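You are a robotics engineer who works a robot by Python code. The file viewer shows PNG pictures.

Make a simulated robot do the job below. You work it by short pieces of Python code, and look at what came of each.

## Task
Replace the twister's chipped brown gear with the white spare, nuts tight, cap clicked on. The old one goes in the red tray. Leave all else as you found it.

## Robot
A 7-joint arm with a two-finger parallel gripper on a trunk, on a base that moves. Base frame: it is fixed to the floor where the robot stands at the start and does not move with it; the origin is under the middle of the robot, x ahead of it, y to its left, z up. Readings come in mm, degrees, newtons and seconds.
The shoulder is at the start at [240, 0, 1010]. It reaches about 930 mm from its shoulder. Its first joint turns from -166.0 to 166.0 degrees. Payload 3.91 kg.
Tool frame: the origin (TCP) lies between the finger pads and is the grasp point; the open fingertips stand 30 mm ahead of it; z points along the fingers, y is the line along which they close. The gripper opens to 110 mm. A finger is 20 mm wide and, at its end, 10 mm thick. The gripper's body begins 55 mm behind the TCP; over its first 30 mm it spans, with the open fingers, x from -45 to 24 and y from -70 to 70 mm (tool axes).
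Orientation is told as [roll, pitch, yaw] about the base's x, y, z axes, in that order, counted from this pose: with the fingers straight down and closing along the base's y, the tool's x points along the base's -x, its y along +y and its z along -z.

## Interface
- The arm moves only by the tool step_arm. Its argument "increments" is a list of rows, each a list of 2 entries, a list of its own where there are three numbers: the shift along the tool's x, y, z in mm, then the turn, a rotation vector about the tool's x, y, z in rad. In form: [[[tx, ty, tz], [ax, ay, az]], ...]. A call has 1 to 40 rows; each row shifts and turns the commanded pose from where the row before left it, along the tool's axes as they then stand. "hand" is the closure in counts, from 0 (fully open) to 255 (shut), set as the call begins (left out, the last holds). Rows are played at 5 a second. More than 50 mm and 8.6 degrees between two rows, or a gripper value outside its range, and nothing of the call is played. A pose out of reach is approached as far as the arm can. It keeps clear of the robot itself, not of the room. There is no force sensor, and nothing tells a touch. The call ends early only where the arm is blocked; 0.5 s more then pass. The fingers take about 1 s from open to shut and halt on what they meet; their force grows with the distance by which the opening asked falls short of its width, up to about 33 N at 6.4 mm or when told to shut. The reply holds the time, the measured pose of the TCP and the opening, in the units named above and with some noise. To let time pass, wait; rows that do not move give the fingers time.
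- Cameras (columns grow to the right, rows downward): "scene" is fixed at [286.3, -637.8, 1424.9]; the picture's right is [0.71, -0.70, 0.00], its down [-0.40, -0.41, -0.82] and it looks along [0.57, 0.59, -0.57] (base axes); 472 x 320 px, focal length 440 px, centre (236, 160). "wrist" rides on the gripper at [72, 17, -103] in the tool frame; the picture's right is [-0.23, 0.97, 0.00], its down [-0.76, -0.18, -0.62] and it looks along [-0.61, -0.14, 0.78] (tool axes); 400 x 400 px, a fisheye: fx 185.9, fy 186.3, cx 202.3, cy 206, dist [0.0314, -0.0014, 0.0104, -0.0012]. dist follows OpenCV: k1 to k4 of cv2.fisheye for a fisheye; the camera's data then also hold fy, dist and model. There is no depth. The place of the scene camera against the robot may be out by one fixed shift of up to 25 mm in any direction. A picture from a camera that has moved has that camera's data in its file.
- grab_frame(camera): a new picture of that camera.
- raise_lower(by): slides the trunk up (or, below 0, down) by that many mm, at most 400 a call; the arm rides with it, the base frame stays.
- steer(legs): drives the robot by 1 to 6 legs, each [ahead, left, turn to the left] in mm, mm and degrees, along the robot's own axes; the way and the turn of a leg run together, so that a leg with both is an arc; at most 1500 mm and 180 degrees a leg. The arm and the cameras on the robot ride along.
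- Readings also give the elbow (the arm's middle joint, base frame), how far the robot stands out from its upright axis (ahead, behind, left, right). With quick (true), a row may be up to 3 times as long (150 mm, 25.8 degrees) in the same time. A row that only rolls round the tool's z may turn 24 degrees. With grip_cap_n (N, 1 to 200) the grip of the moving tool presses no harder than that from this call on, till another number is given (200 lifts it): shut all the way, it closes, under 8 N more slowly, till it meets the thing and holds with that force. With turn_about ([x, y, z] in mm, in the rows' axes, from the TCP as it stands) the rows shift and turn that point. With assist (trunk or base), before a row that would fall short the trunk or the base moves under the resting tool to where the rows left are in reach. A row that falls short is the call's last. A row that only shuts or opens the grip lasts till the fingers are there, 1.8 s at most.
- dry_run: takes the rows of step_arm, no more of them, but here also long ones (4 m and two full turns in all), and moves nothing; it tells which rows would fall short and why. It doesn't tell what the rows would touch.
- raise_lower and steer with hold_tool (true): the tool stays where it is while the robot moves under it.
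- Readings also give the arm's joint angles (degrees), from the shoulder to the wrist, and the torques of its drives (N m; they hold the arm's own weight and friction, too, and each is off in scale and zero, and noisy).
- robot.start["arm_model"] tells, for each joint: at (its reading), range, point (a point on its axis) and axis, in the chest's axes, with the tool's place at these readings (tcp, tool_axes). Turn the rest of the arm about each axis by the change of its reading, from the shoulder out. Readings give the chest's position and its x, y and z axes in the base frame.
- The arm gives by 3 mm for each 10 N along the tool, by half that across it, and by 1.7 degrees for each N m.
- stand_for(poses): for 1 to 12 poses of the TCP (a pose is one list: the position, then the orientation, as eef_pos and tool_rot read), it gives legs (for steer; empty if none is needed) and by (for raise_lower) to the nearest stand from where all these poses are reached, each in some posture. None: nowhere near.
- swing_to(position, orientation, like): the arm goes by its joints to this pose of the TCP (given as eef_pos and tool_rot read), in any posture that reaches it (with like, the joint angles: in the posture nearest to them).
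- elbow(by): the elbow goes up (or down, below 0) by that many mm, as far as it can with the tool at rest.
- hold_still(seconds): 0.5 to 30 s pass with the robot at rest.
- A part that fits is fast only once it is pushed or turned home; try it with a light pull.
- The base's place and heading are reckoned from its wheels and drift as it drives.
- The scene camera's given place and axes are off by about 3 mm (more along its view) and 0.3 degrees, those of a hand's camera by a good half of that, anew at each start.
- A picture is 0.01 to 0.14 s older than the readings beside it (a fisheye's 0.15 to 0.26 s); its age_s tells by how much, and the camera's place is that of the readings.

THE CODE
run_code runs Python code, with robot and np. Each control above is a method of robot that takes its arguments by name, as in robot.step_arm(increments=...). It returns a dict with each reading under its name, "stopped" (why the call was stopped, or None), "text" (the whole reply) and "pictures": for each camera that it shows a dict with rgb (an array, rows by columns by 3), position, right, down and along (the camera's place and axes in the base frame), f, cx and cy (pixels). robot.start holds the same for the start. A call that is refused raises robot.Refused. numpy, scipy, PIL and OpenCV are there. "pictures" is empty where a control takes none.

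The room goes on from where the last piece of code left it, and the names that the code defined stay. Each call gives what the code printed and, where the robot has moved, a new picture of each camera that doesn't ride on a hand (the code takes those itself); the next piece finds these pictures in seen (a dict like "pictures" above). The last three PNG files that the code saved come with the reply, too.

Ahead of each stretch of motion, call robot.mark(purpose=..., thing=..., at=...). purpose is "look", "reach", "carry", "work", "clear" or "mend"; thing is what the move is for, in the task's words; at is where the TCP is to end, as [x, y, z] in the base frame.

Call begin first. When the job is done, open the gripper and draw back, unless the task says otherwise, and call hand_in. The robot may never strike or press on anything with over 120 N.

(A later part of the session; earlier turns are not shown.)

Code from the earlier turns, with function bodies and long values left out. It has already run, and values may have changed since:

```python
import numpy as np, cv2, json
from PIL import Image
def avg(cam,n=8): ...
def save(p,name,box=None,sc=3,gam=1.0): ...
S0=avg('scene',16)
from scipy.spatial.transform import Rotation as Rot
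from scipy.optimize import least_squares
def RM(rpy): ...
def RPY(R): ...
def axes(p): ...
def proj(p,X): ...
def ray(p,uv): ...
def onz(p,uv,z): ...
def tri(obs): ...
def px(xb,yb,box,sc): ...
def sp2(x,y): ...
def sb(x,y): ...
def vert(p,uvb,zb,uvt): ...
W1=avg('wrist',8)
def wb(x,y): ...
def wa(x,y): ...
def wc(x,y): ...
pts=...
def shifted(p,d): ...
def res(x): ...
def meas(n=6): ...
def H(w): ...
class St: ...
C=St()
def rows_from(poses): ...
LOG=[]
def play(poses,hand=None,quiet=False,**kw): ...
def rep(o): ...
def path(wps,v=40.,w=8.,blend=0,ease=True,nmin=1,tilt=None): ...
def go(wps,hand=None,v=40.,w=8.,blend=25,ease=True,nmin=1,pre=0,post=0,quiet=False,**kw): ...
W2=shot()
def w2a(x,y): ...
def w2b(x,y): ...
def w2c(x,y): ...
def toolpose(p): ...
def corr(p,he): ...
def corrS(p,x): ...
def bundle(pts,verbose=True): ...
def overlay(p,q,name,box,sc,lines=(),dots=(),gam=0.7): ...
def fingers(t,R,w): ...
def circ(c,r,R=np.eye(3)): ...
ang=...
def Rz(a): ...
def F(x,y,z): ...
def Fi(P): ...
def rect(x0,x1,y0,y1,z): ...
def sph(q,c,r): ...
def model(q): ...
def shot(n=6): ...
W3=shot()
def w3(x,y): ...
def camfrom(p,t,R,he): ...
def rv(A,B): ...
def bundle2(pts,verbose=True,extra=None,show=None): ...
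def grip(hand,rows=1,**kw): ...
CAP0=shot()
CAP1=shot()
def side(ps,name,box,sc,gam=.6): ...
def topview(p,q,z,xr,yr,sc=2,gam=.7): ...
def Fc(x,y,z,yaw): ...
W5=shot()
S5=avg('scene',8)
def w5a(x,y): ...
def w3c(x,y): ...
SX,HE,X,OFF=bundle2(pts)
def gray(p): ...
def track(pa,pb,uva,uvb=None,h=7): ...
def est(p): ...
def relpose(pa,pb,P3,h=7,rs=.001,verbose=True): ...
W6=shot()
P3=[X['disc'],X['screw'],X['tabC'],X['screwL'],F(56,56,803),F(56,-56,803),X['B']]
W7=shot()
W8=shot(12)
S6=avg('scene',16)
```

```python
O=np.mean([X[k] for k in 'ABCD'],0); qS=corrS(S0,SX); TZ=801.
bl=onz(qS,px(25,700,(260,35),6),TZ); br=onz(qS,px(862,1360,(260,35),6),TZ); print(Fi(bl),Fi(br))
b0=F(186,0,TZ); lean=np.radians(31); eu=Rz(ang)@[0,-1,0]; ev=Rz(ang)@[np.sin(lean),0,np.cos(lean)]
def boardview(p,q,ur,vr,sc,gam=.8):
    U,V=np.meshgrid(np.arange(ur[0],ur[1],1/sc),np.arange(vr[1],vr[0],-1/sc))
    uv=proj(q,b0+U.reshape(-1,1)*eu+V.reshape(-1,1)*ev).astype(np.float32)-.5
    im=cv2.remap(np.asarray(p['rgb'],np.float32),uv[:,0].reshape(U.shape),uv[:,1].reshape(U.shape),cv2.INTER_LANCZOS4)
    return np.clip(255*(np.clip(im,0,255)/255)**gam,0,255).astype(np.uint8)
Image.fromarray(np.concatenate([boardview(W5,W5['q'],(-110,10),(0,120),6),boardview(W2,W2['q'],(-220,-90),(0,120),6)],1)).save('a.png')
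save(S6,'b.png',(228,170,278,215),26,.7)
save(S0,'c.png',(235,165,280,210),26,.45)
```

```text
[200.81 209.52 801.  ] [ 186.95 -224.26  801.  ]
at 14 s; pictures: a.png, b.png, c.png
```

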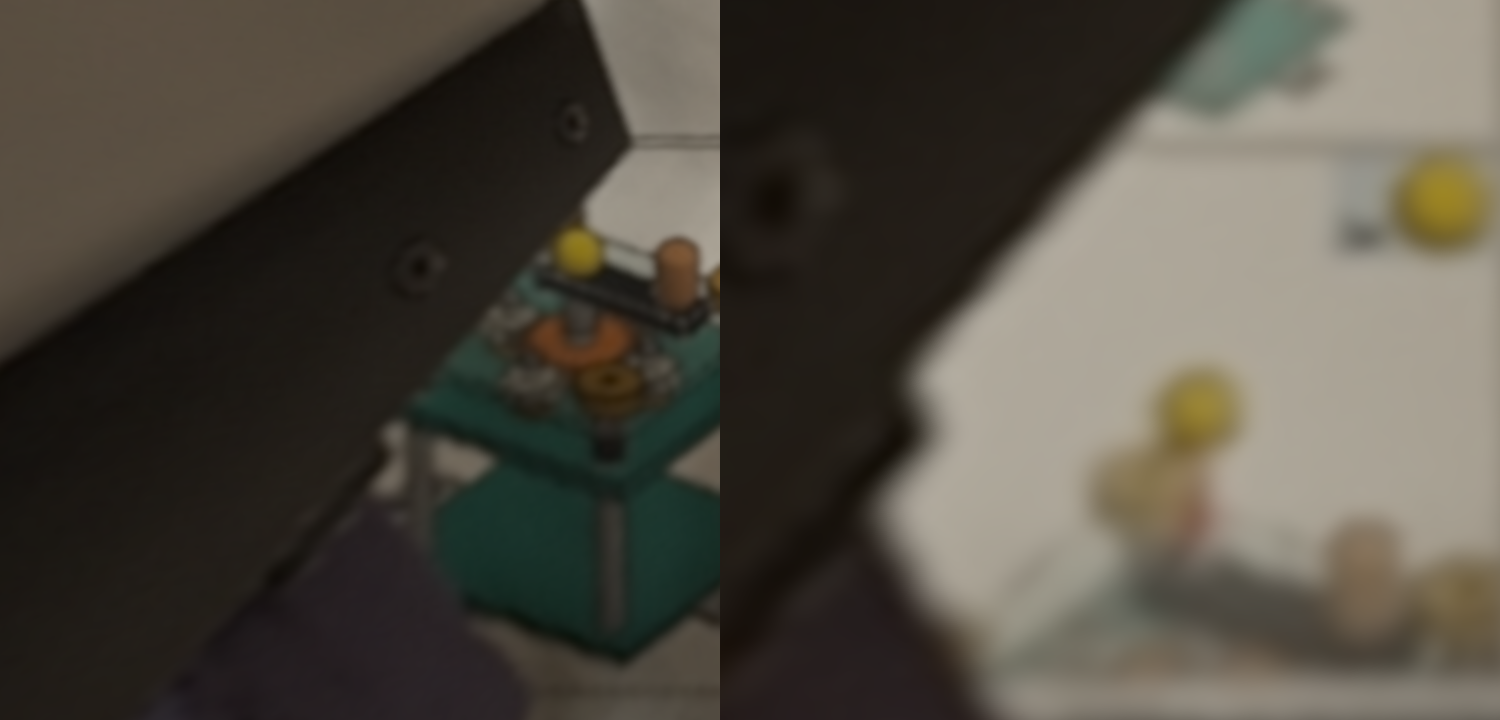

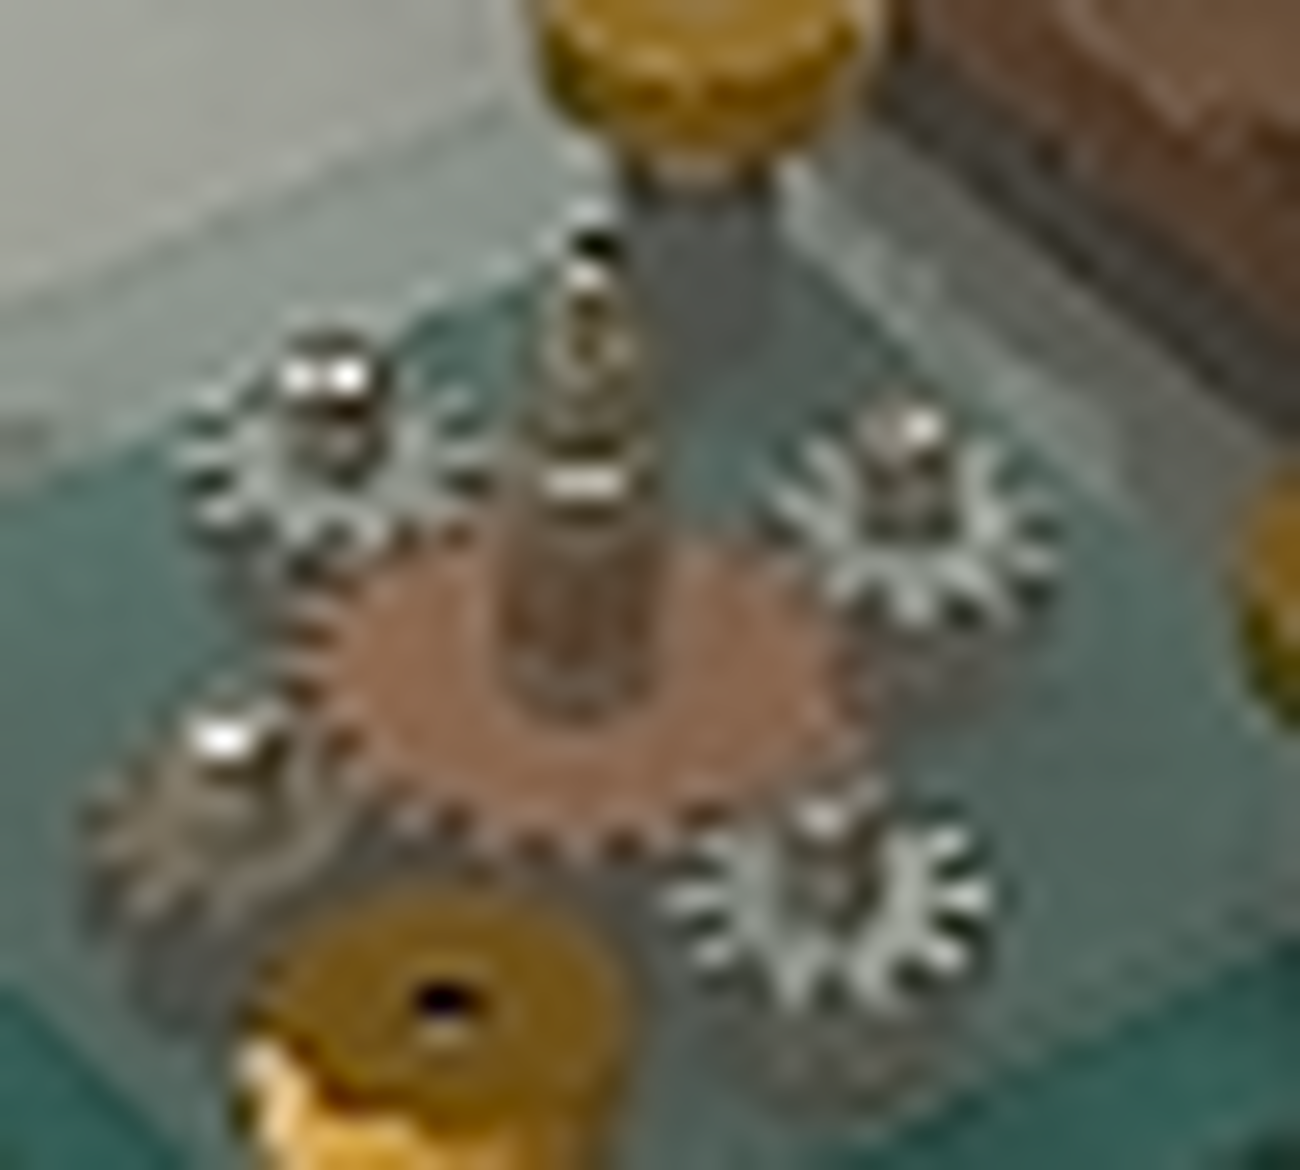

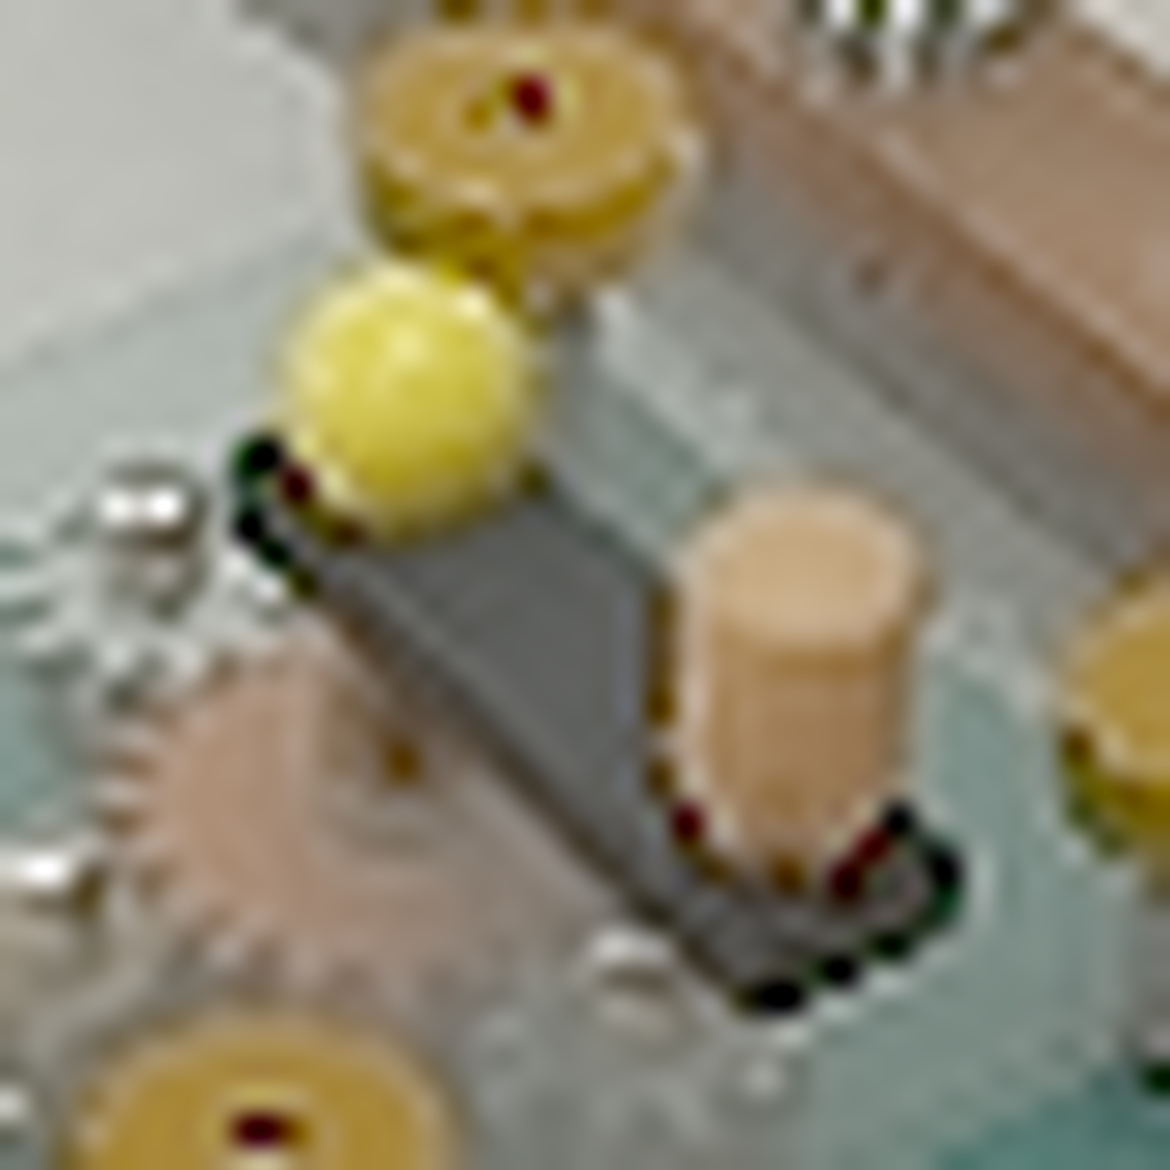

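```python
def yellow(p,box,thr=None):
    im=np.asarray(p['rgb'],np.float32)[box[1]:box[3],box[0]:box[2]]
    im=cv2.resize(im,None,fx=8,fy=8,interpolation=cv2.INTER_CUBIC)
    m=(im[...,0]+im[...,1])/2-im[...,2]
    m=m/(im.mean(2)+40)
    th=thr if thr else .45*np.percentile(m,92)
    b=(m>th).astype(np.uint8); n,l,st,ce=cv2.connectedComponentsWithStats(b); k=1+np.argmax(st[1:,4])
    c=max(cv2.findContours((l==k).astype(np.uint8),cv2.RETR_EXTERNAL,cv2.CHAIN_APPROX_NONE)[0],key=len)
    (x,y),(a,b_),an=cv2.fitEllipse(c); return np.array(px(x,y,box,8)),a/8,b_/8
for n,p,box in[('W3',W3,(183,158,220,196)),('CAP0',CAP0,(183,158,220,196)),('CAP1',CAP1,(183,158,220,196)),('W5',W5,(183,158,220,196)),('W6',W6,(183,158,220,196)),('W8',W8,(183,152,220,190)),('S6',S6,(298,190,314,206)),('S0',S0,(244,174,258,188))]: print(n,yellow(p,box))
W8['q']=camfrom(W8,W8['cp']+OFF,W8['cR'],HE); W6q=camfrom(W6,W6['cp']+OFF+[.8,-.9,.9],W6['cR'],HE)
c8,e=tri([(W8['q'],yellow(W8,(183,152,220,190))[0]),(qS,yellow(S6,(298,190,314,206))[0])]); print('cap now',Fi(c8),e)
k8,e=tri([(W8['q'],px(1010-720,705,(150,40),8)),(qS,px(1152-720,402,(295,180),18))]); print('knob now',Fi(k8),e)
print('seated cap',Fi(X['cap']),'knob',Fi(X['knob']))
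def onx(q,uv,xf):
    d=ray(q,uv); n=Rz(ang)[:,0]; return q['position']+d*((F(xf,0,0)-q['position'])@n)/(d@n)
for uv in[(238,445),(240,535),(765,925),(765,1015)]: print(Fi(onx(qS,px(*uv,(235,165),26),-8.7)))
for uv in[(962,845),(962,915)]: print(Fi(onx(qS,px(*uv,(235,165),26),8.2)))
for uv in[(595,240),(588,345),(585,450),(583,520),(575,680)]: print('shaft',Fi(onx(qS,px(*uv,(228,170),26),0)))
```

```text
W3 (array([202.18, 176.95]), 22.259531021118164, 25.20688819885254)
CAP0 (array([201.63, 177.12]), 21.201738357543945, 24.23918914794922)
CAP1 (array([201.74, 176.63]), 20.79138946533203, 23.654150009155273)
W5 (array([201.96, 177.52]), 20.375532150268555, 25.156171798706055)
W6 (array([202.09, 177.59]), 20.464059829711914, 25.190006256103516)
W8 (array([201.13, 171.39]), 23.150005340576172, 23.839773178100586)
S6 (array([305.57, 198.46]), 7.785937786102295, 8.955970764160156)
S0 (array([251.47, 179.32]), 9.475157737731934, 13.859895706176758)
cap now [147.79  -0.16 816.58] [0.31, 0.31]
knob now [147.35 -38.98 833.03] [0.42, 0.42]
seated cap [ -0.05  -0.8  929.19] knob [ -0.81 -45.3  943.  ]
[ -8.7    7.62 923.36]
[ -8.7    7.19 915.66]
[ -8.7  -52.53 921.1 ]
[ -8.7  -53.03 913.62]
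[  8.2  -52.46 920.03]
[  8.2  -52.93 914.24]
shaft [  0.    -0.91 931.51]
shaft [  0.    -0.45 922.03]
shaft [  0.    -0.45 912.71]
shaft [ -0.    -0.45 906.42]
shaft [  0.    -0.04 891.57]
at 14 s; pictures: none, as the robot has not moved
```

```python
def cmd(P,yaw): P=np.array(P)-OFF; return (P[0],P[1],P[2],yaw)
print(c8,C.p,X['disc'])
robot.mark(purpose='mend',thing='yellow cap',at=[c8[0],c8[1],843])
o=go([cmd([c8[0],c8[1],843.0],80.4)],v=6,nmin=2)
o=grip(255)
CAP2=shot(); print(yellow(CAP2,(183,152,220,196)))
robot.mark(purpose='carry',thing='yellow cap',at=[X['disc'][0],X['disc'][1],843])
o=go([cmd([c8[0],c8[1],856],80.4)],v=10)
CAP3=shot(); print(yellow(CAP3,(183,152,220,196)))
side([CAP2,CAP3],'a.png',(150,40,240,200),7)
```

```text
[ 886.91 -222.85  816.58] [ 888.95 -217.62  839.2 ] [ 866.41 -294.66  808.65]
t 14.8 pos [887.9, -223.1, 842.0] rot [0.0, 0.2, 80.6] err [ 0.54 -1.37 -1.11] [-0.2   0.03  0.2 ] grip 30.2 
   q [-40.0, 99.1, 93.6, 90.7, 80.8, 86.2, 49.3] tq [0.18, 18.74, -7.9, -1.19, -0.01, 0.01, -0.01] chest z 1010.7
t 15.5 pos [888.0, -223.3, 842.0] rot [0.0, 0.2, 80.6] err [ 0.64 -1.57 -1.11] [-0.2   0.03  0.2 ] grip 15.8 
   q [-40.0, 99.1, 93.6, 90.6, 80.8, 86.2, 49.3] tq [0.09, 19.29, -7.69, -0.84, 0.05, -0.12, -0.07] chest z 1010.6
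cam-derived tcp [ 888.77 -223.3   844.16] rpy [-0.09  0.13 80.49] minus cmd [ 1.41 -1.56  1.05] cam-in-tool from reading [  72.47   16.75 -105.05]
(array([201.68, 173.85]), 19.5106201171875, 24.155550003051758)
t 16.4 pos [888.5, -222.8, 856.6] rot [0.0, 0.2, 80.6] err [ 1.14 -1.07  0.49] [-0.2   0.03  0.2 ] grip 15.8 
   q [-40.1, 100.1, 92.6, 90.6, 79.8, 87.2, 49.4] tq [-0.01, 19.31, -7.77, -0.89, -0.03, -0.03, -0.07] chest z 1010.7
cam-derived tcp [ 886.69 -222.02  857.37] rpy [ 0.07  0.17 80.48] minus cmd [-0.67 -0.29  1.25] cam-in-tool from reading [  72.05   19.15 -103.75]
(array([201.6 , 173.21]), 19.49594497680664, 24.083133697509766)
at 16 s; pictures: scene, a.png
```

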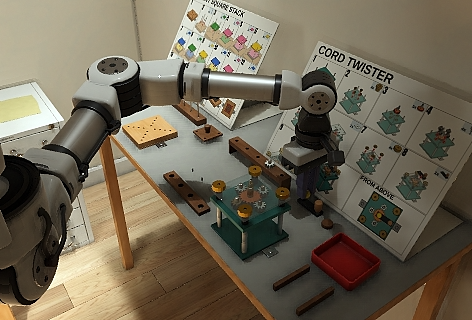

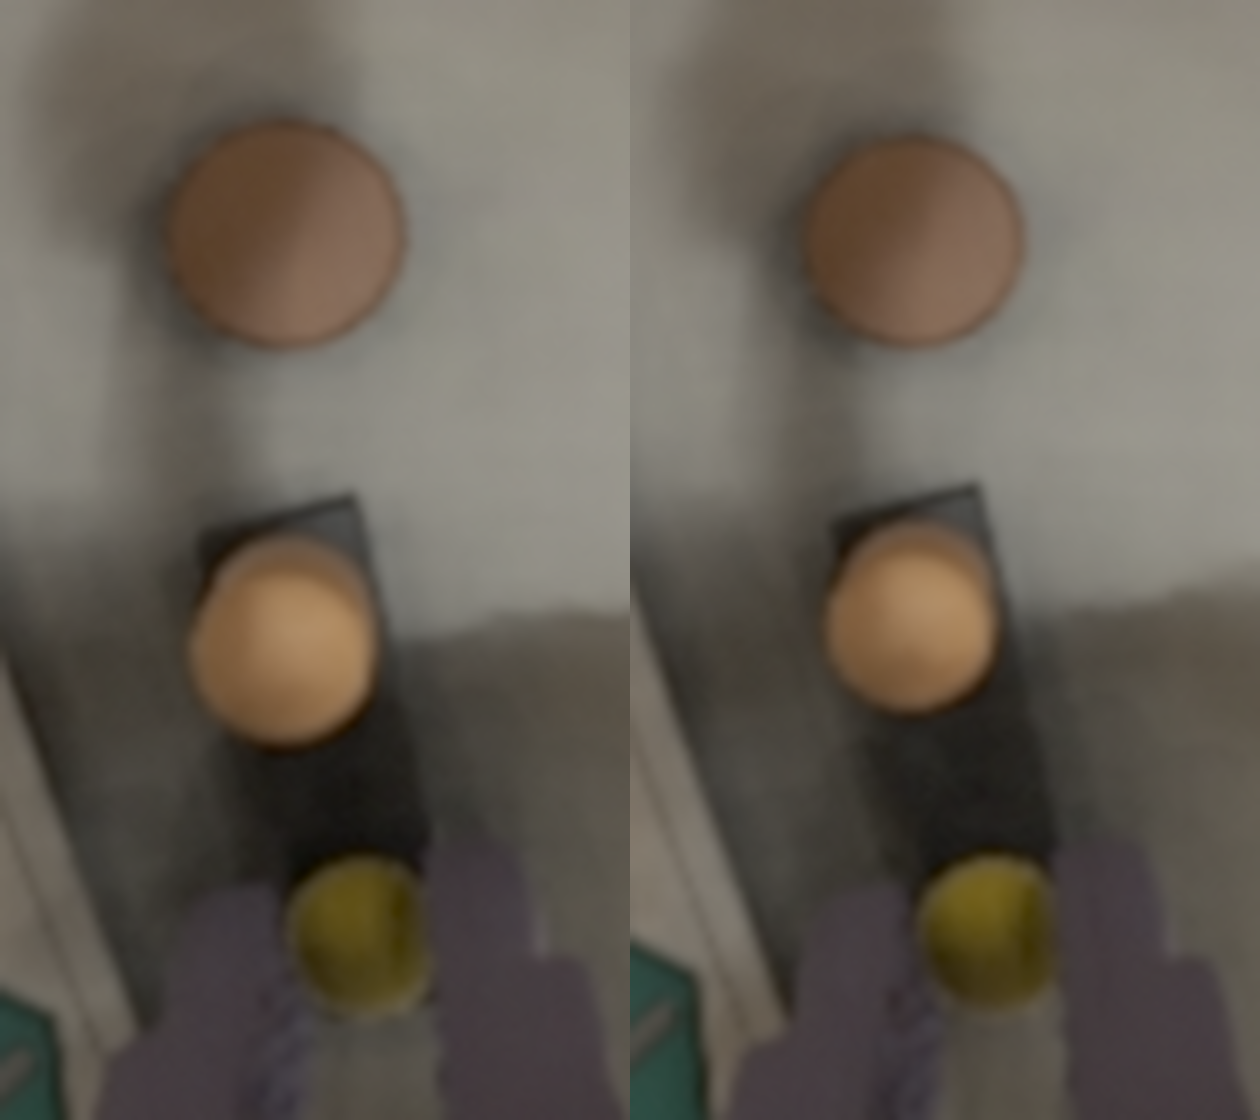

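```python
D=X['disc'].copy()
robot.mark(purpose='carry',thing='yellow cap',at=[D[0],D[1],842])
o=go([cmd([c8[0],c8[1],882],80.4),cmd([D[0],D[1],882],80.4),cmd([D[0],D[1],846],80.4)],v=22,blend=20)
CAP4=shot(); print(yellow(CAP4,(183,152,220,196)))
q=camfrom(CAP4,CAP4['cp']+OFF,CAP4['cR'],HE)
overlay(CAP4,q,'a.png',(160,130,245,215),12,[circ(D,10.5),(circ(CAP4['cp']+OFF-[0,0,32.5],7),1)],gam=.5)
S7=avg('scene',8); overlay(S7,qS,'c.png',(305,195,350,240),18,[circ(D,10.5)],gam=.55)
```

```text
t 18.4 pos [867.4, -293.6, 847.1] rot [0.0, 0.2, 80.6] err [ 0.53 -0.05  0.99] [-0.2   0.03  0.2 ] grip 15.8 
   q [-33.5, 99.9, 93.6, 93.0, 80.1, 85.8, 40.6] tq [0.07, 19.09, -8.09, -1.46, 0.01, -0.06, -0.02] chest z 1010.7
cam-derived tcp [ 867.72 -293.41  846.47] rpy [-0.02  0.11 80.35] minus cmd [0.85 0.14 0.36] cam-in-tool from reading [  72.35   17.27 -102.25]
(array([201.83, 168.51]), 21.644575119018555, 34.769344329833984)
at 18 s; pictures: scene, a.png, c.png
```

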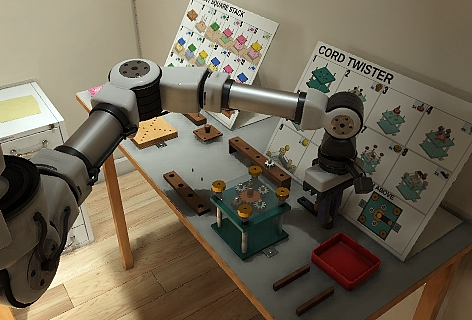

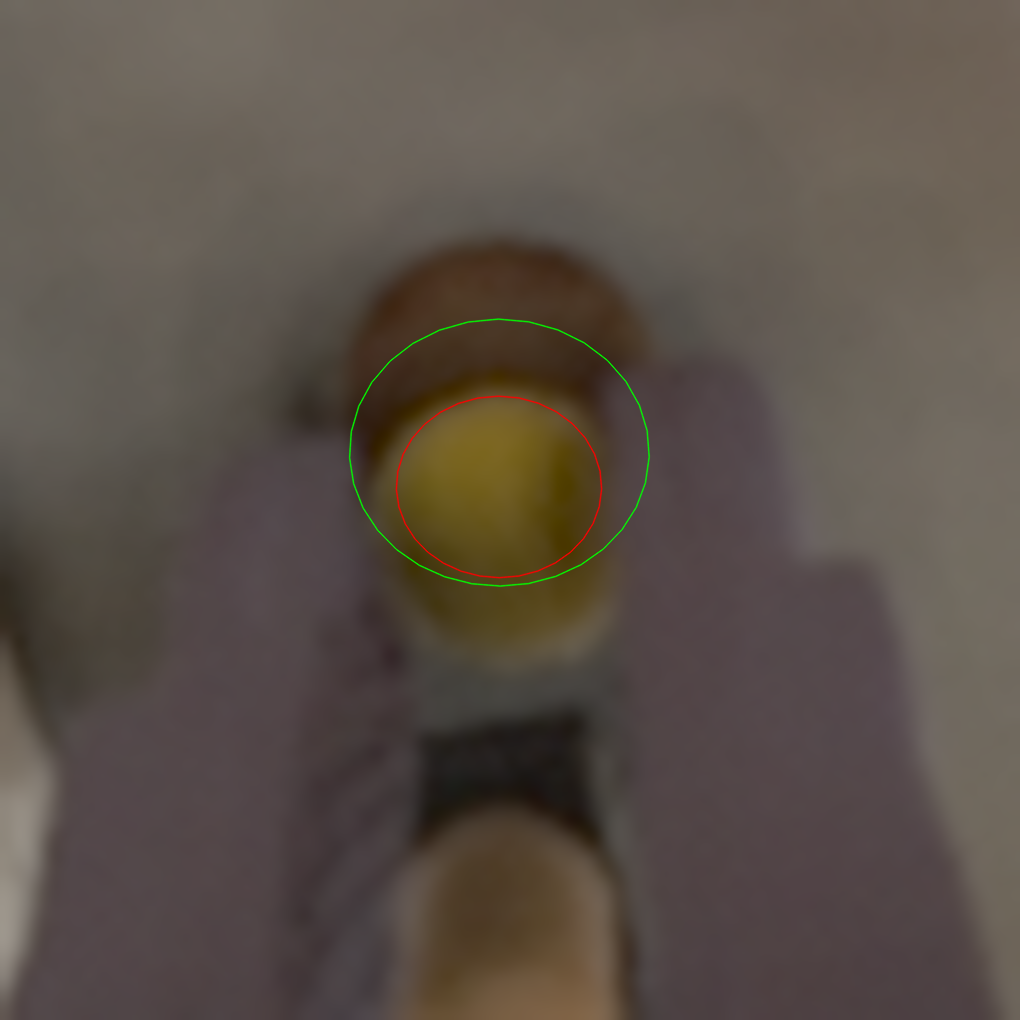

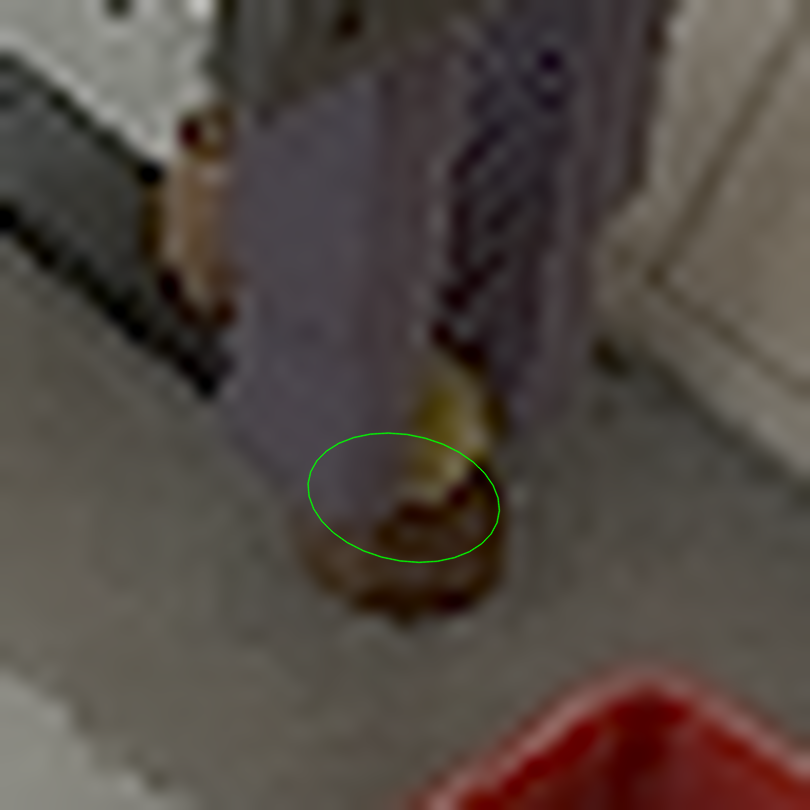

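```python
o=go([(C.p[0]-.8,C.p[1]-1.2,841.0,80.4)],v=4)
CAP5=shot()
def wrench(o0,o1): return np.array(o1['joint torques'])-np.array(o0['joint torques'])
print(wrench(LOG[-2][2],LOG[-1][2]))
side([CAP4,CAP5],'a.png',(165,135,240,215),10,.5)
P3=[F(56,-56,803),F(56,56,803),X['screw'],F(186,-60,802),F(186,-100,802)]
overlay(CAP5,camfrom(CAP5,CAP5['cp']+OFF,CAP5['cR'],HE),'b.png',(0,0,400,260),3,dots=P3)
```

```text
t 19.3 pos [866.6, -296.1, 843.2] rot [0.0, 0.2, 80.6] err [ 0.53 -1.35  2.2 ] [-0.2   0.03  0.2 ] grip 15.8 
   q [-33.3, 99.7, 93.9, 93.0, 80.4, 85.5, 40.4] tq [1.26, 17.41, -6.26, -0.71, -0.1, -0.31, -0.11] chest z 1010.8
cam-derived tcp [ 867.04 -295.54  844.28] rpy [-0.08  0.11 80.33] minus cmd [ 0.97 -0.8   3.28] cam-in-tool from reading [  71.96   17.34 -103.95]
[ 1.19 -1.68  1.83  0.75 -0.11 -0.25 -0.09]
at 19 s; pictures: scene, a.png, b.png
```

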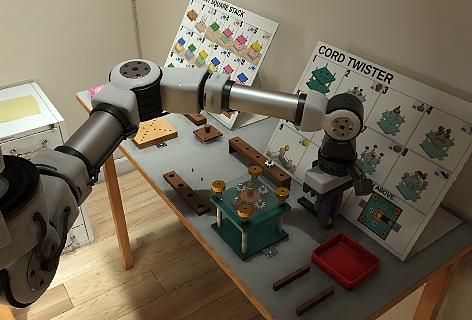

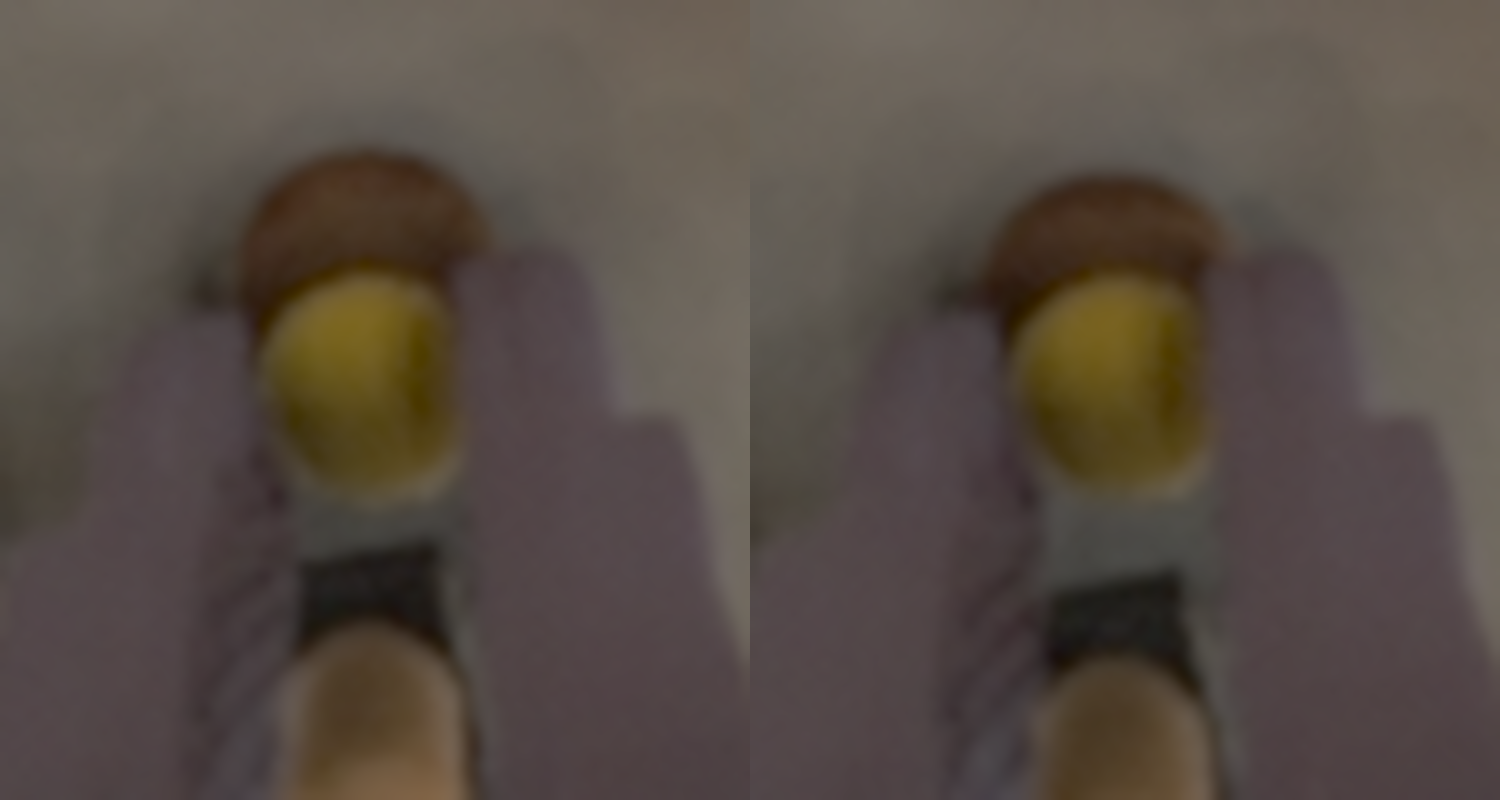

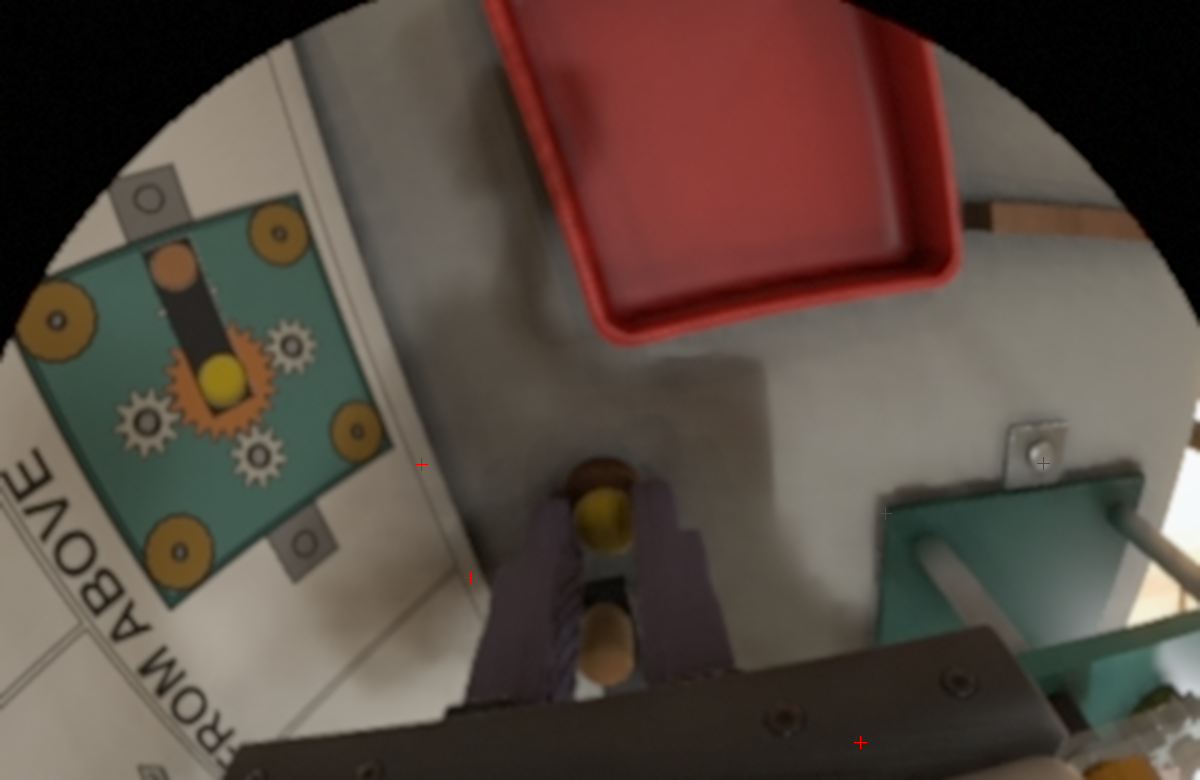

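```python
robot.mark(purpose='clear',thing='yellow cap',at=[866.5,-295.5,843])
o=go([(C.p[0],C.p[1]+.3,842.8,80.4)],hand=255,ease=False,post=1,grip_cap_n=6)
capDiscP=C.p.copy()
CAP6=shot()
o=grip(H(30),grip_cap_n=200)
CAP7=shot()
side([CAP5,CAP6,CAP7],'a.png',(175,140,230,200),9,.5)
```

```text
t 20.0 pos [866.6, -296.2, 843.2] rot [0.0, 0.1, 80.6] err [ 0.53 -1.75  0.4 ] [-0.1   0.02  0.2 ] grip 16.6 
   q [-33.3, 99.8, 93.9, 93.1, 80.3, 85.5, 40.4] tq [0.32, 18.39, -8.28, -1.12, 0.06, -0.17, -0.07] chest z 1010.6
cam-derived tcp [ 866.96 -295.73  844.29] rpy [-0.08  0.11 80.32] minus cmd [ 0.88 -1.29  1.49] cam-in-tool from reading [  71.89   17.42 -104.07]
t 20.8 pos [866.5, -296.2, 843.2] rot [0.0, 0.2, 80.6] err [ 0.43 -1.75  0.4 ] [-0.2   0.03  0.2 ] grip 30.3 
   q [-33.3, 99.8, 93.9, 93.1, 80.3, 85.5, 40.4] tq [0.26, 18.68, -7.84, -1.17, 0.03, -0.12, -0.11] chest z 1010.7
cam-derived tcp [ 866.94 -295.64  844.28] rpy [-0.07  0.11 80.32] minus cmd [ 0.87 -1.19  1.48] cam-in-tool from reading [  71.96   17.34 -103.95]
at 21 s; pictures: scene, a.png
```

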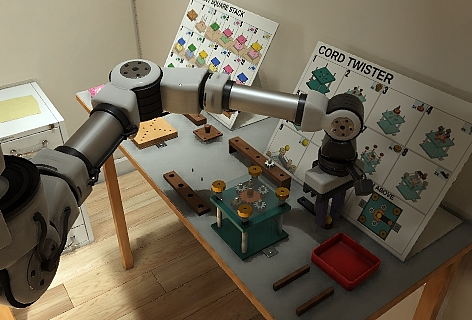

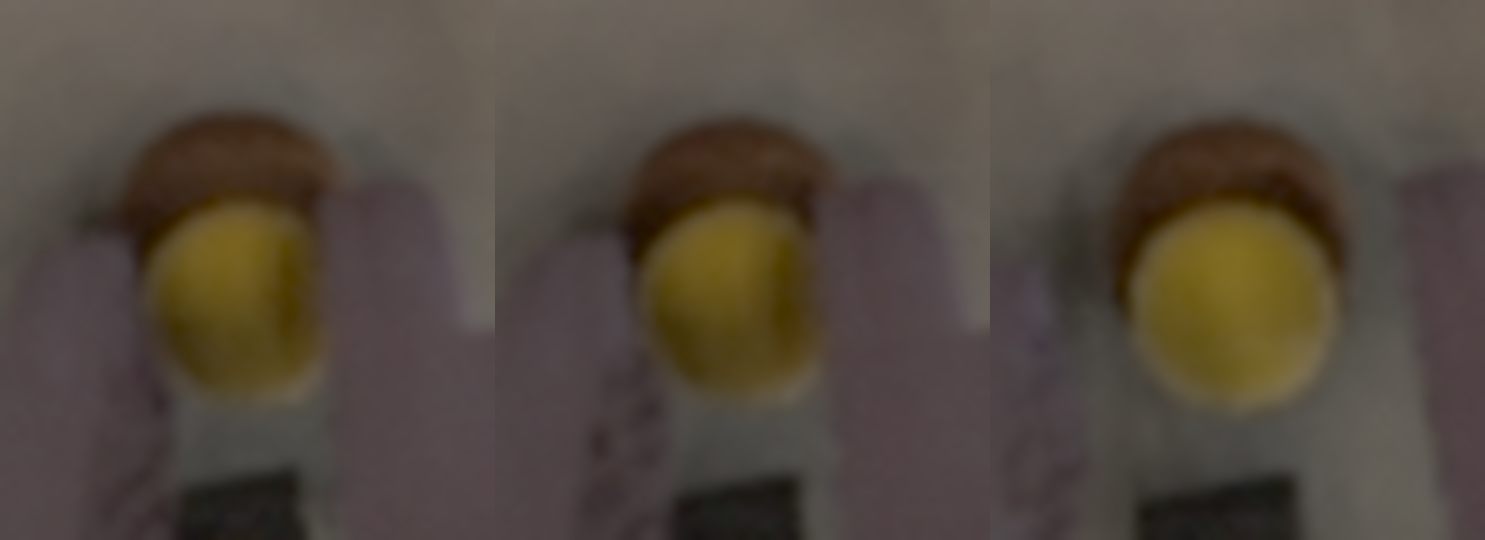

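```python
OFF=np.array([0.0,-1.1,0.1])
NZ=933.
N={k:np.r_[X[k][:2],NZ] for k in 'ABCD'}
P=N['C']
wp=[(C.p[0],C.p[1],895,80.4),cmd([P[0]+35,P[1]-20,965],10),cmd([P[0],P[1],965],-42),cmd(P,-45)]
print(robot.dry_run(increments=rows_from([(q[:3],RM([0,0,q[3]])) for q in path(wp,v=30,w=8.3,blend=20)]))['text'])
robot.mark(purpose='reach',thing='nut (far right)',at=list(P))
o=go(wp,hand=H(39),v=30,w=8.3,blend=20)
print(o["joints allow a turn about the tool's z of"])
NC0=shot()
def cam(p): t,R=est(p); return camfrom(p,t,R,HE)
def nutlines(): 
    L=[]
    for k in'ABCD': L+=[circ(X[k],13.3),(circ(X[k]-[0,0,9],13.3),2)]
    return L
overlay(NC0,cam(NC0),'a.png',(90,30,330,250),6,nutlines(),dots=[X[k] for k in 'ABCD'],gam=.6)
save(NC0,'b.png',None,3.5,.6)
```

```text
every row is in reach
t 25.1 pos [773.9, -245.0, 932.5] rot [0.1, -0.2, -44.9] err [-1.29  0.07 -0.4 ] [-0.07 -0.21  0.1 ] grip 38.4 
   q [-47.1, 98.8, 76.7, 111.6, 76.9, 98.8, 158.1] tq [-0.19, 15.65, -7.43, -1.2, 0.19, -0.14, -0.1] chest z 1009.2
[10.0, -340.0]
cam-derived tcp [ 774.48 -245.71  933.21] rpy [  0.08  -0.18 -44.79] minus cmd [-0.72 -0.64  0.31] cam-in-tool from reading [  71.59   16.99 -103.72]
at 25 s; pictures: scene, a.png, b.png
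```

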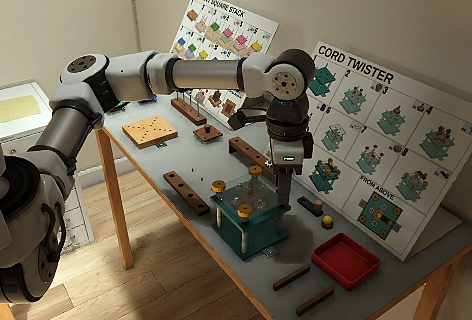

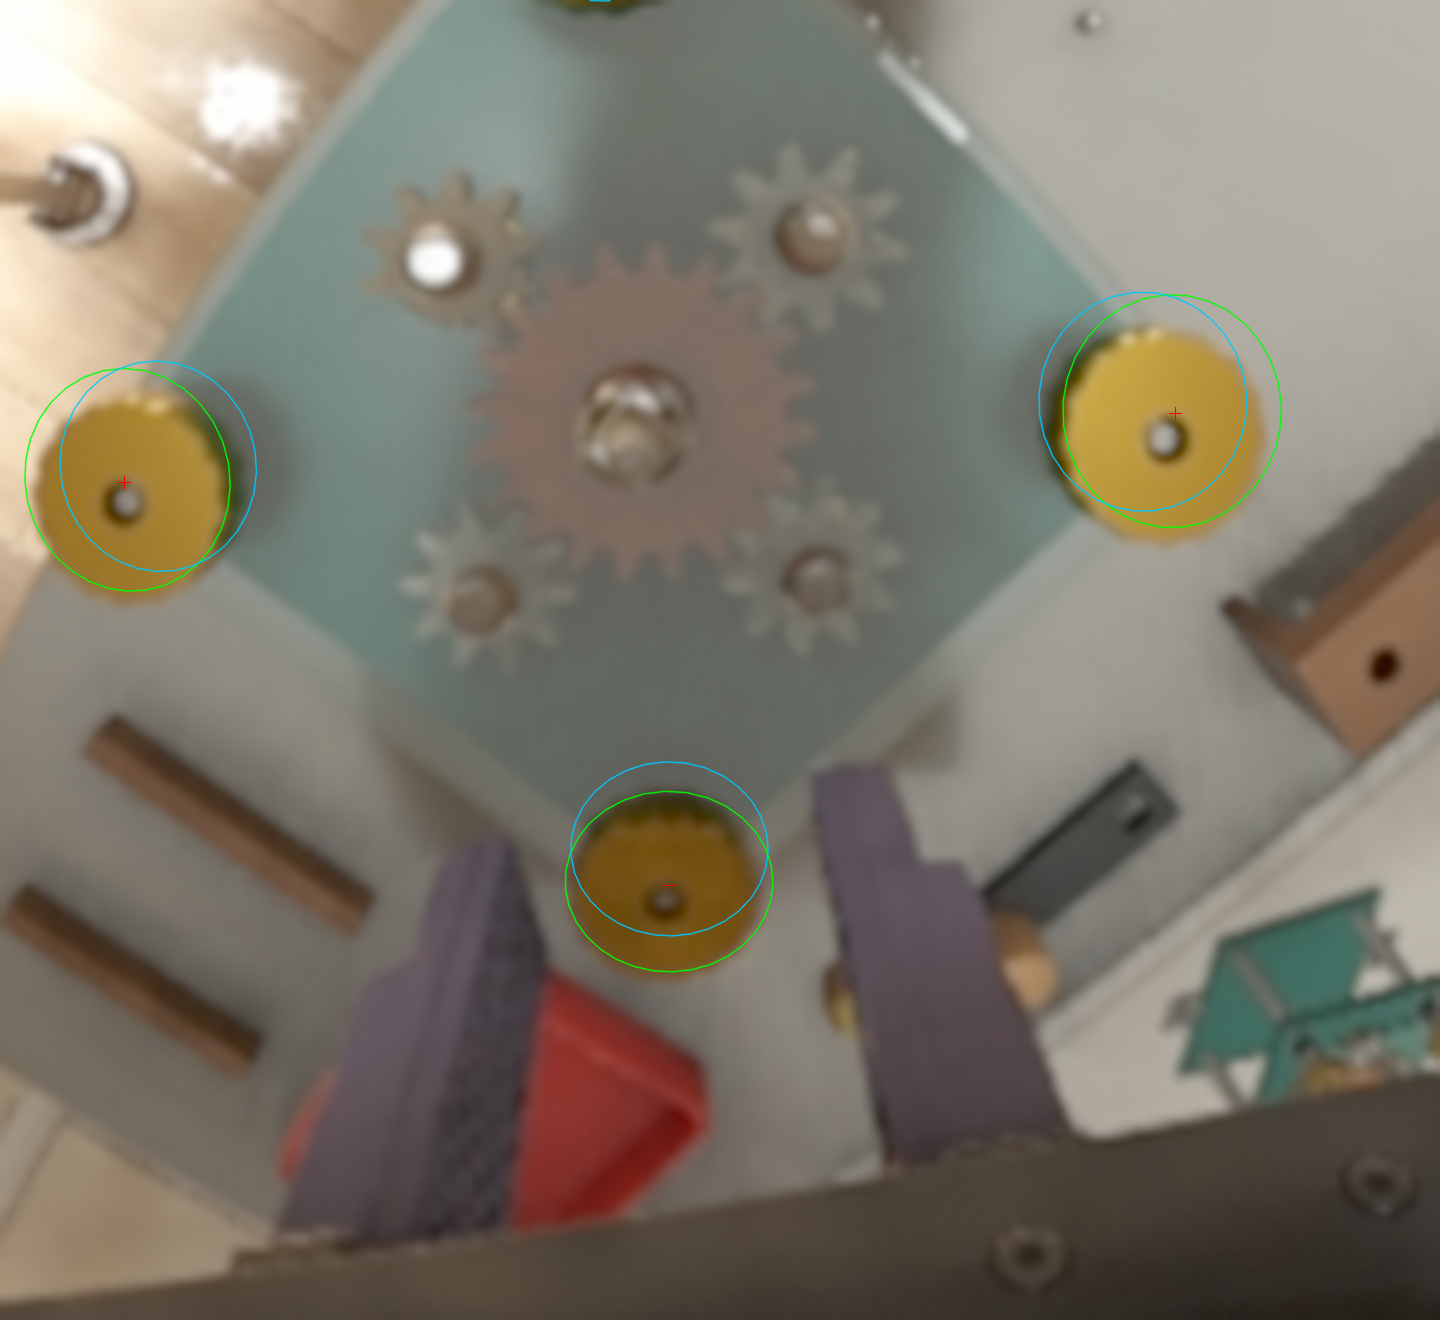

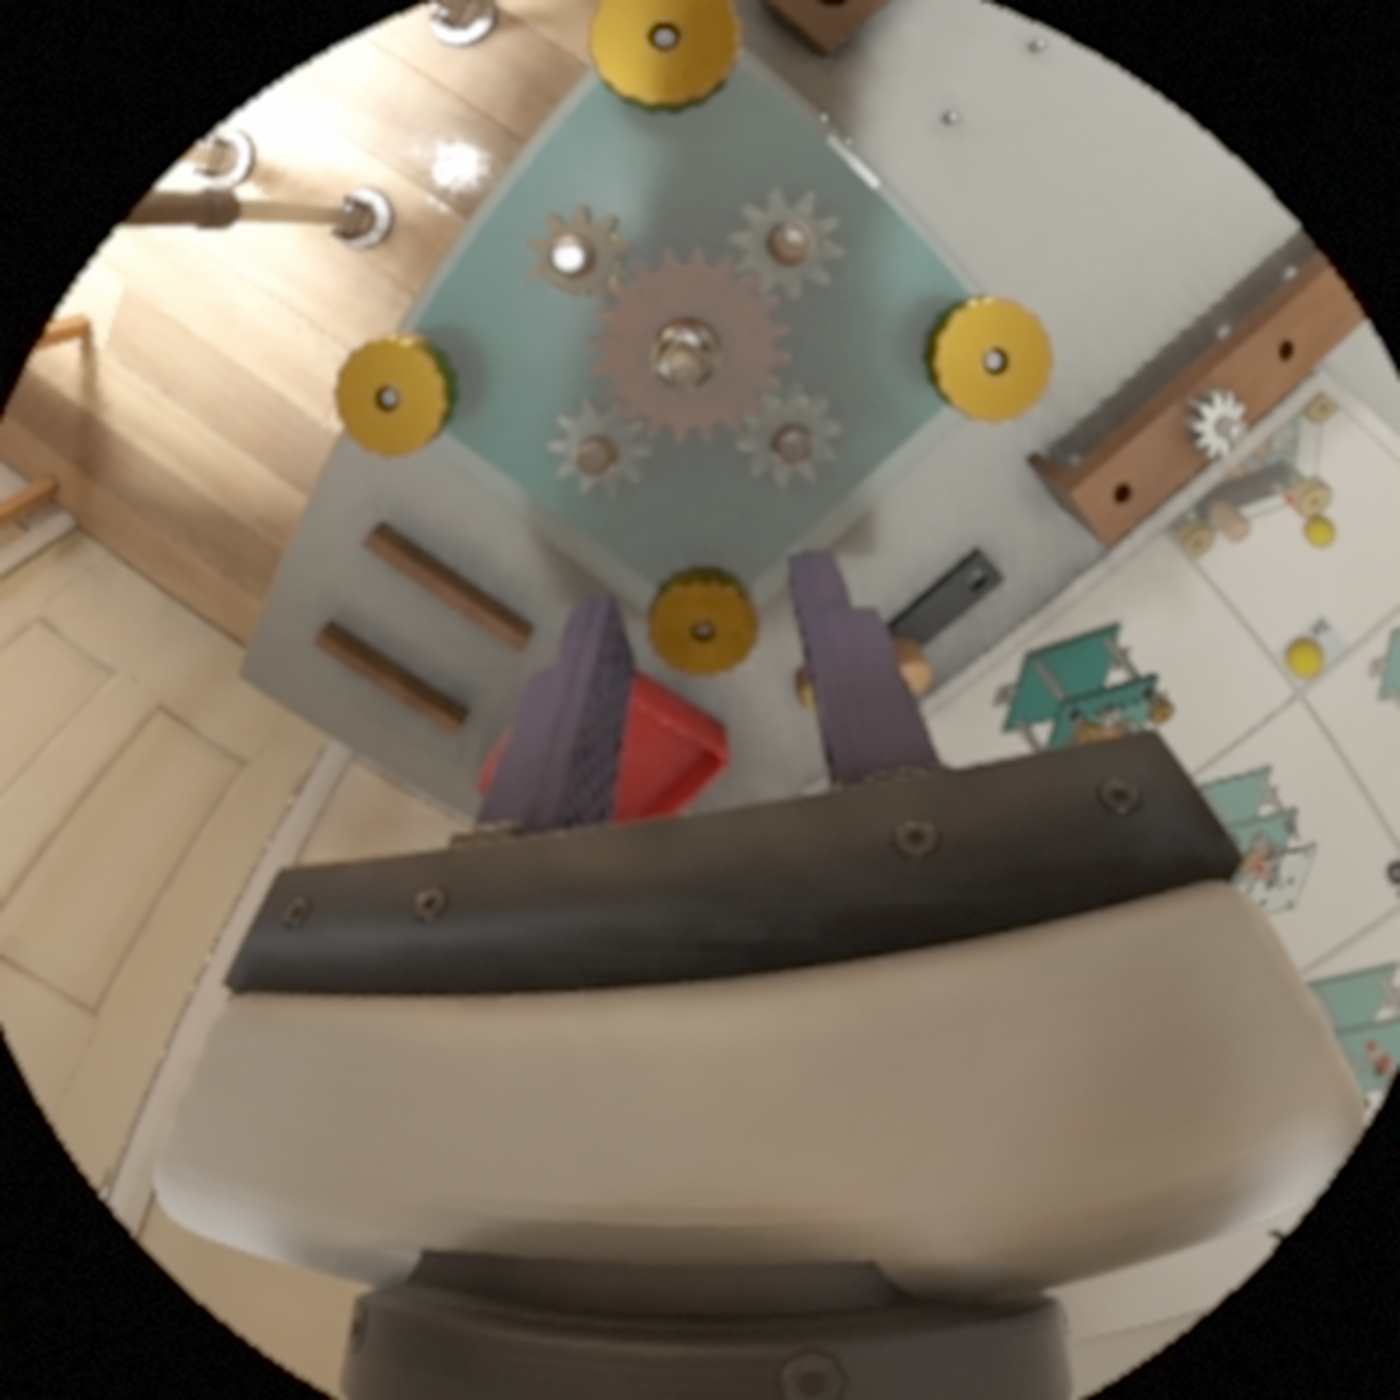

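```python
from scipy.ndimage import map_coordinates as mc, gaussian_filter1d as gf1
def chan_y(p):
    im=np.asarray(p['rgb'],np.float32); return (im[...,0]+im[...,1])/2-im[...,2]
def fitcirc(p,q,c,r,ch=None,dr=4,sign=-1,fixr=False,angs=None,iters=2,ret=False):
    g=chan_y(p) if ch is None else ch; c=np.array(c,float)
    A=np.radians(np.arange(0,360,6.)) if angs is None else np.radians(angs)
    for it in range(iters):
        rs=np.arange(r-dr,r+dr,.1); U=np.c_[np.cos(A),np.sin(A),0*A]
        P=c+U[:,None,:]*rs[None,:,None]; uv=proj(q,P.reshape(-1,3))-.5
        prof=mc(g,[uv[:,1],uv[:,0]],order=3,mode='nearest').reshape(len(A),-1)
        d=sign*gf1(prof,3,axis=1,order=1,mode='nearest'); k=d.argmax(1); st=d.max(1)
        ok=(st>.3*np.percentile(st,75))&(k>2)&(k<len(rs)-3)&(np.hypot(*(uv.reshape(len(A),-1,2)[:,-1]-200).T)<215)&(uv.reshape(len(A),-1,2)[:,-1,1]>1)
        E=(c+U*rs[k][:,None])[ok]
        f=lambda x:np.r_[np.hypot(E[:,0]-x[0],E[:,1]-x[1])-x[2],(x[2]-r)*(30 if fixr else 0)]
        o=least_squares(f,np.r_[c[:2],r],loss='cauchy',f_scale=.25); c[:2]=o.x[:2]; r=o.x[2]; dr=2
    inl=(np.abs(o.fun[:-1])<.4).sum()
    return (c,r,inl,E) if ret else (c,r,inl)
def montage(items,name,h=24,sc=8,gam=.6,cols=4):
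    ims=[]
    for p,q,c,lines in items:
        u=proj(q,c)[0]; x0=int(np.clip(u[0]-h,0,p['rgb'].shape[1]-2*h)); y0=int(np.clip(u[1]-h,0,p['rgb'].shape[0]-2*h))
        ims.append(overlay(p,q,None,(x0,y0,x0+2*h,y0+2*h),sc,lines,[c],gam))
    while len(ims)%cols and len(ims)>cols: ims.append(0*ims[0])
    Image.fromarray(np.concatenate([np.concatenate(ims[i:i+cols],1) for i in range(0,len(ims),cols)],0)).save(name)
def b35(x,y): return px(x,y,(0,0),3.5)
def n6(x,y): return px(x,y,(90,30),6)
guess={'A':b35(665,37),'B':n6(1165,438),'C':n6(666,902),'D':n6(125,501)}
items=[]; q=cam(NC0); newobs={k:[] for k in'ABCD'}
for v,ks in[(NC0,'ABCD'),(W1,'ABCD'),(W2,'CD'),(W3,'CD'),(CAP1,'CD')]:
    q=cam(v)
    for k in ks:
        c0=onz(q,guess[k],911.5) if v is NC0 else X[k]
        c,r,inl=fitcirc(v,q,c0,12.7); old=[uv for p,uv in pts[k] if p is v]
        print(k,c,round(r,2),inl,proj(q,c)[0],guess[k] if v is NC0 else old); items.append((v,q,c,[circ(c,r)])); newobs[k].append((v,tuple(proj(q,c)[0])))
montage(items,'a.png')
```

```text
A [ 709.09 -152.16  911.5 ] 12.27 39 [190.02  10.67] (190.14285714285714, 10.714285714285714)
B [ 790.58 -166.59  911.5 ] 12.12 60 [284.25 103.07] (284.25, 103.08333333333333)
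C [ 776.03 -248.58  911.5 ] 12.0 54 [200.78 180.19] (201.08333333333331, 180.41666666666666)
D [ 694.74 -234.02  911.5 ] 11.92 40 [111.51 113.83] (110.91666666666667, 113.58333333333333)
A [ 706.72 -149.94  910.82] 12.29 47 [229.72 160.25] [(229.83333333333331, 160.38888888888889)]
B [ 788.84 -163.72  912.03] 12.42 30 [228.86 203.55] [(228.94444444444446, 203.72222222222223)]
C [ 775.13 -247.2   911.85] 11.83 33 [181.68 205.88] [(181.94444444444446, 205.83333333333331)]
D [ 692.63 -232.13  911.17] 12.31 45 [175.71 163.17] [(175.61111111111111, 163.27777777777777)]
C [ 775.42 -246.02  911.85] 12.17 60 [148.94 123.37] [(148.95454545454544, 123.31818181818181)]
D [ 693.01 -232.5   911.17] 12.52 60 [227.7  102.64] [(227.6818181818182, 102.77272727272728)]
C [ 775.21 -245.96  911.85] 12.12 60 [139.93 134.42] [(139.92857142857144, 134.21428571428572)]
D [ 693.29 -231.86  911.17] 12.29 60 [243.91 109.89] [(243.92857142857142, 109.78571428571428)]
C [ 774.88 -246.22  911.85] 12.21 57 [150.16 125.24] []
D [ 692.95 -231.88  911.17] 12.4 60 [238.35 104.71] []
at 25 s; pictures: a.png
```

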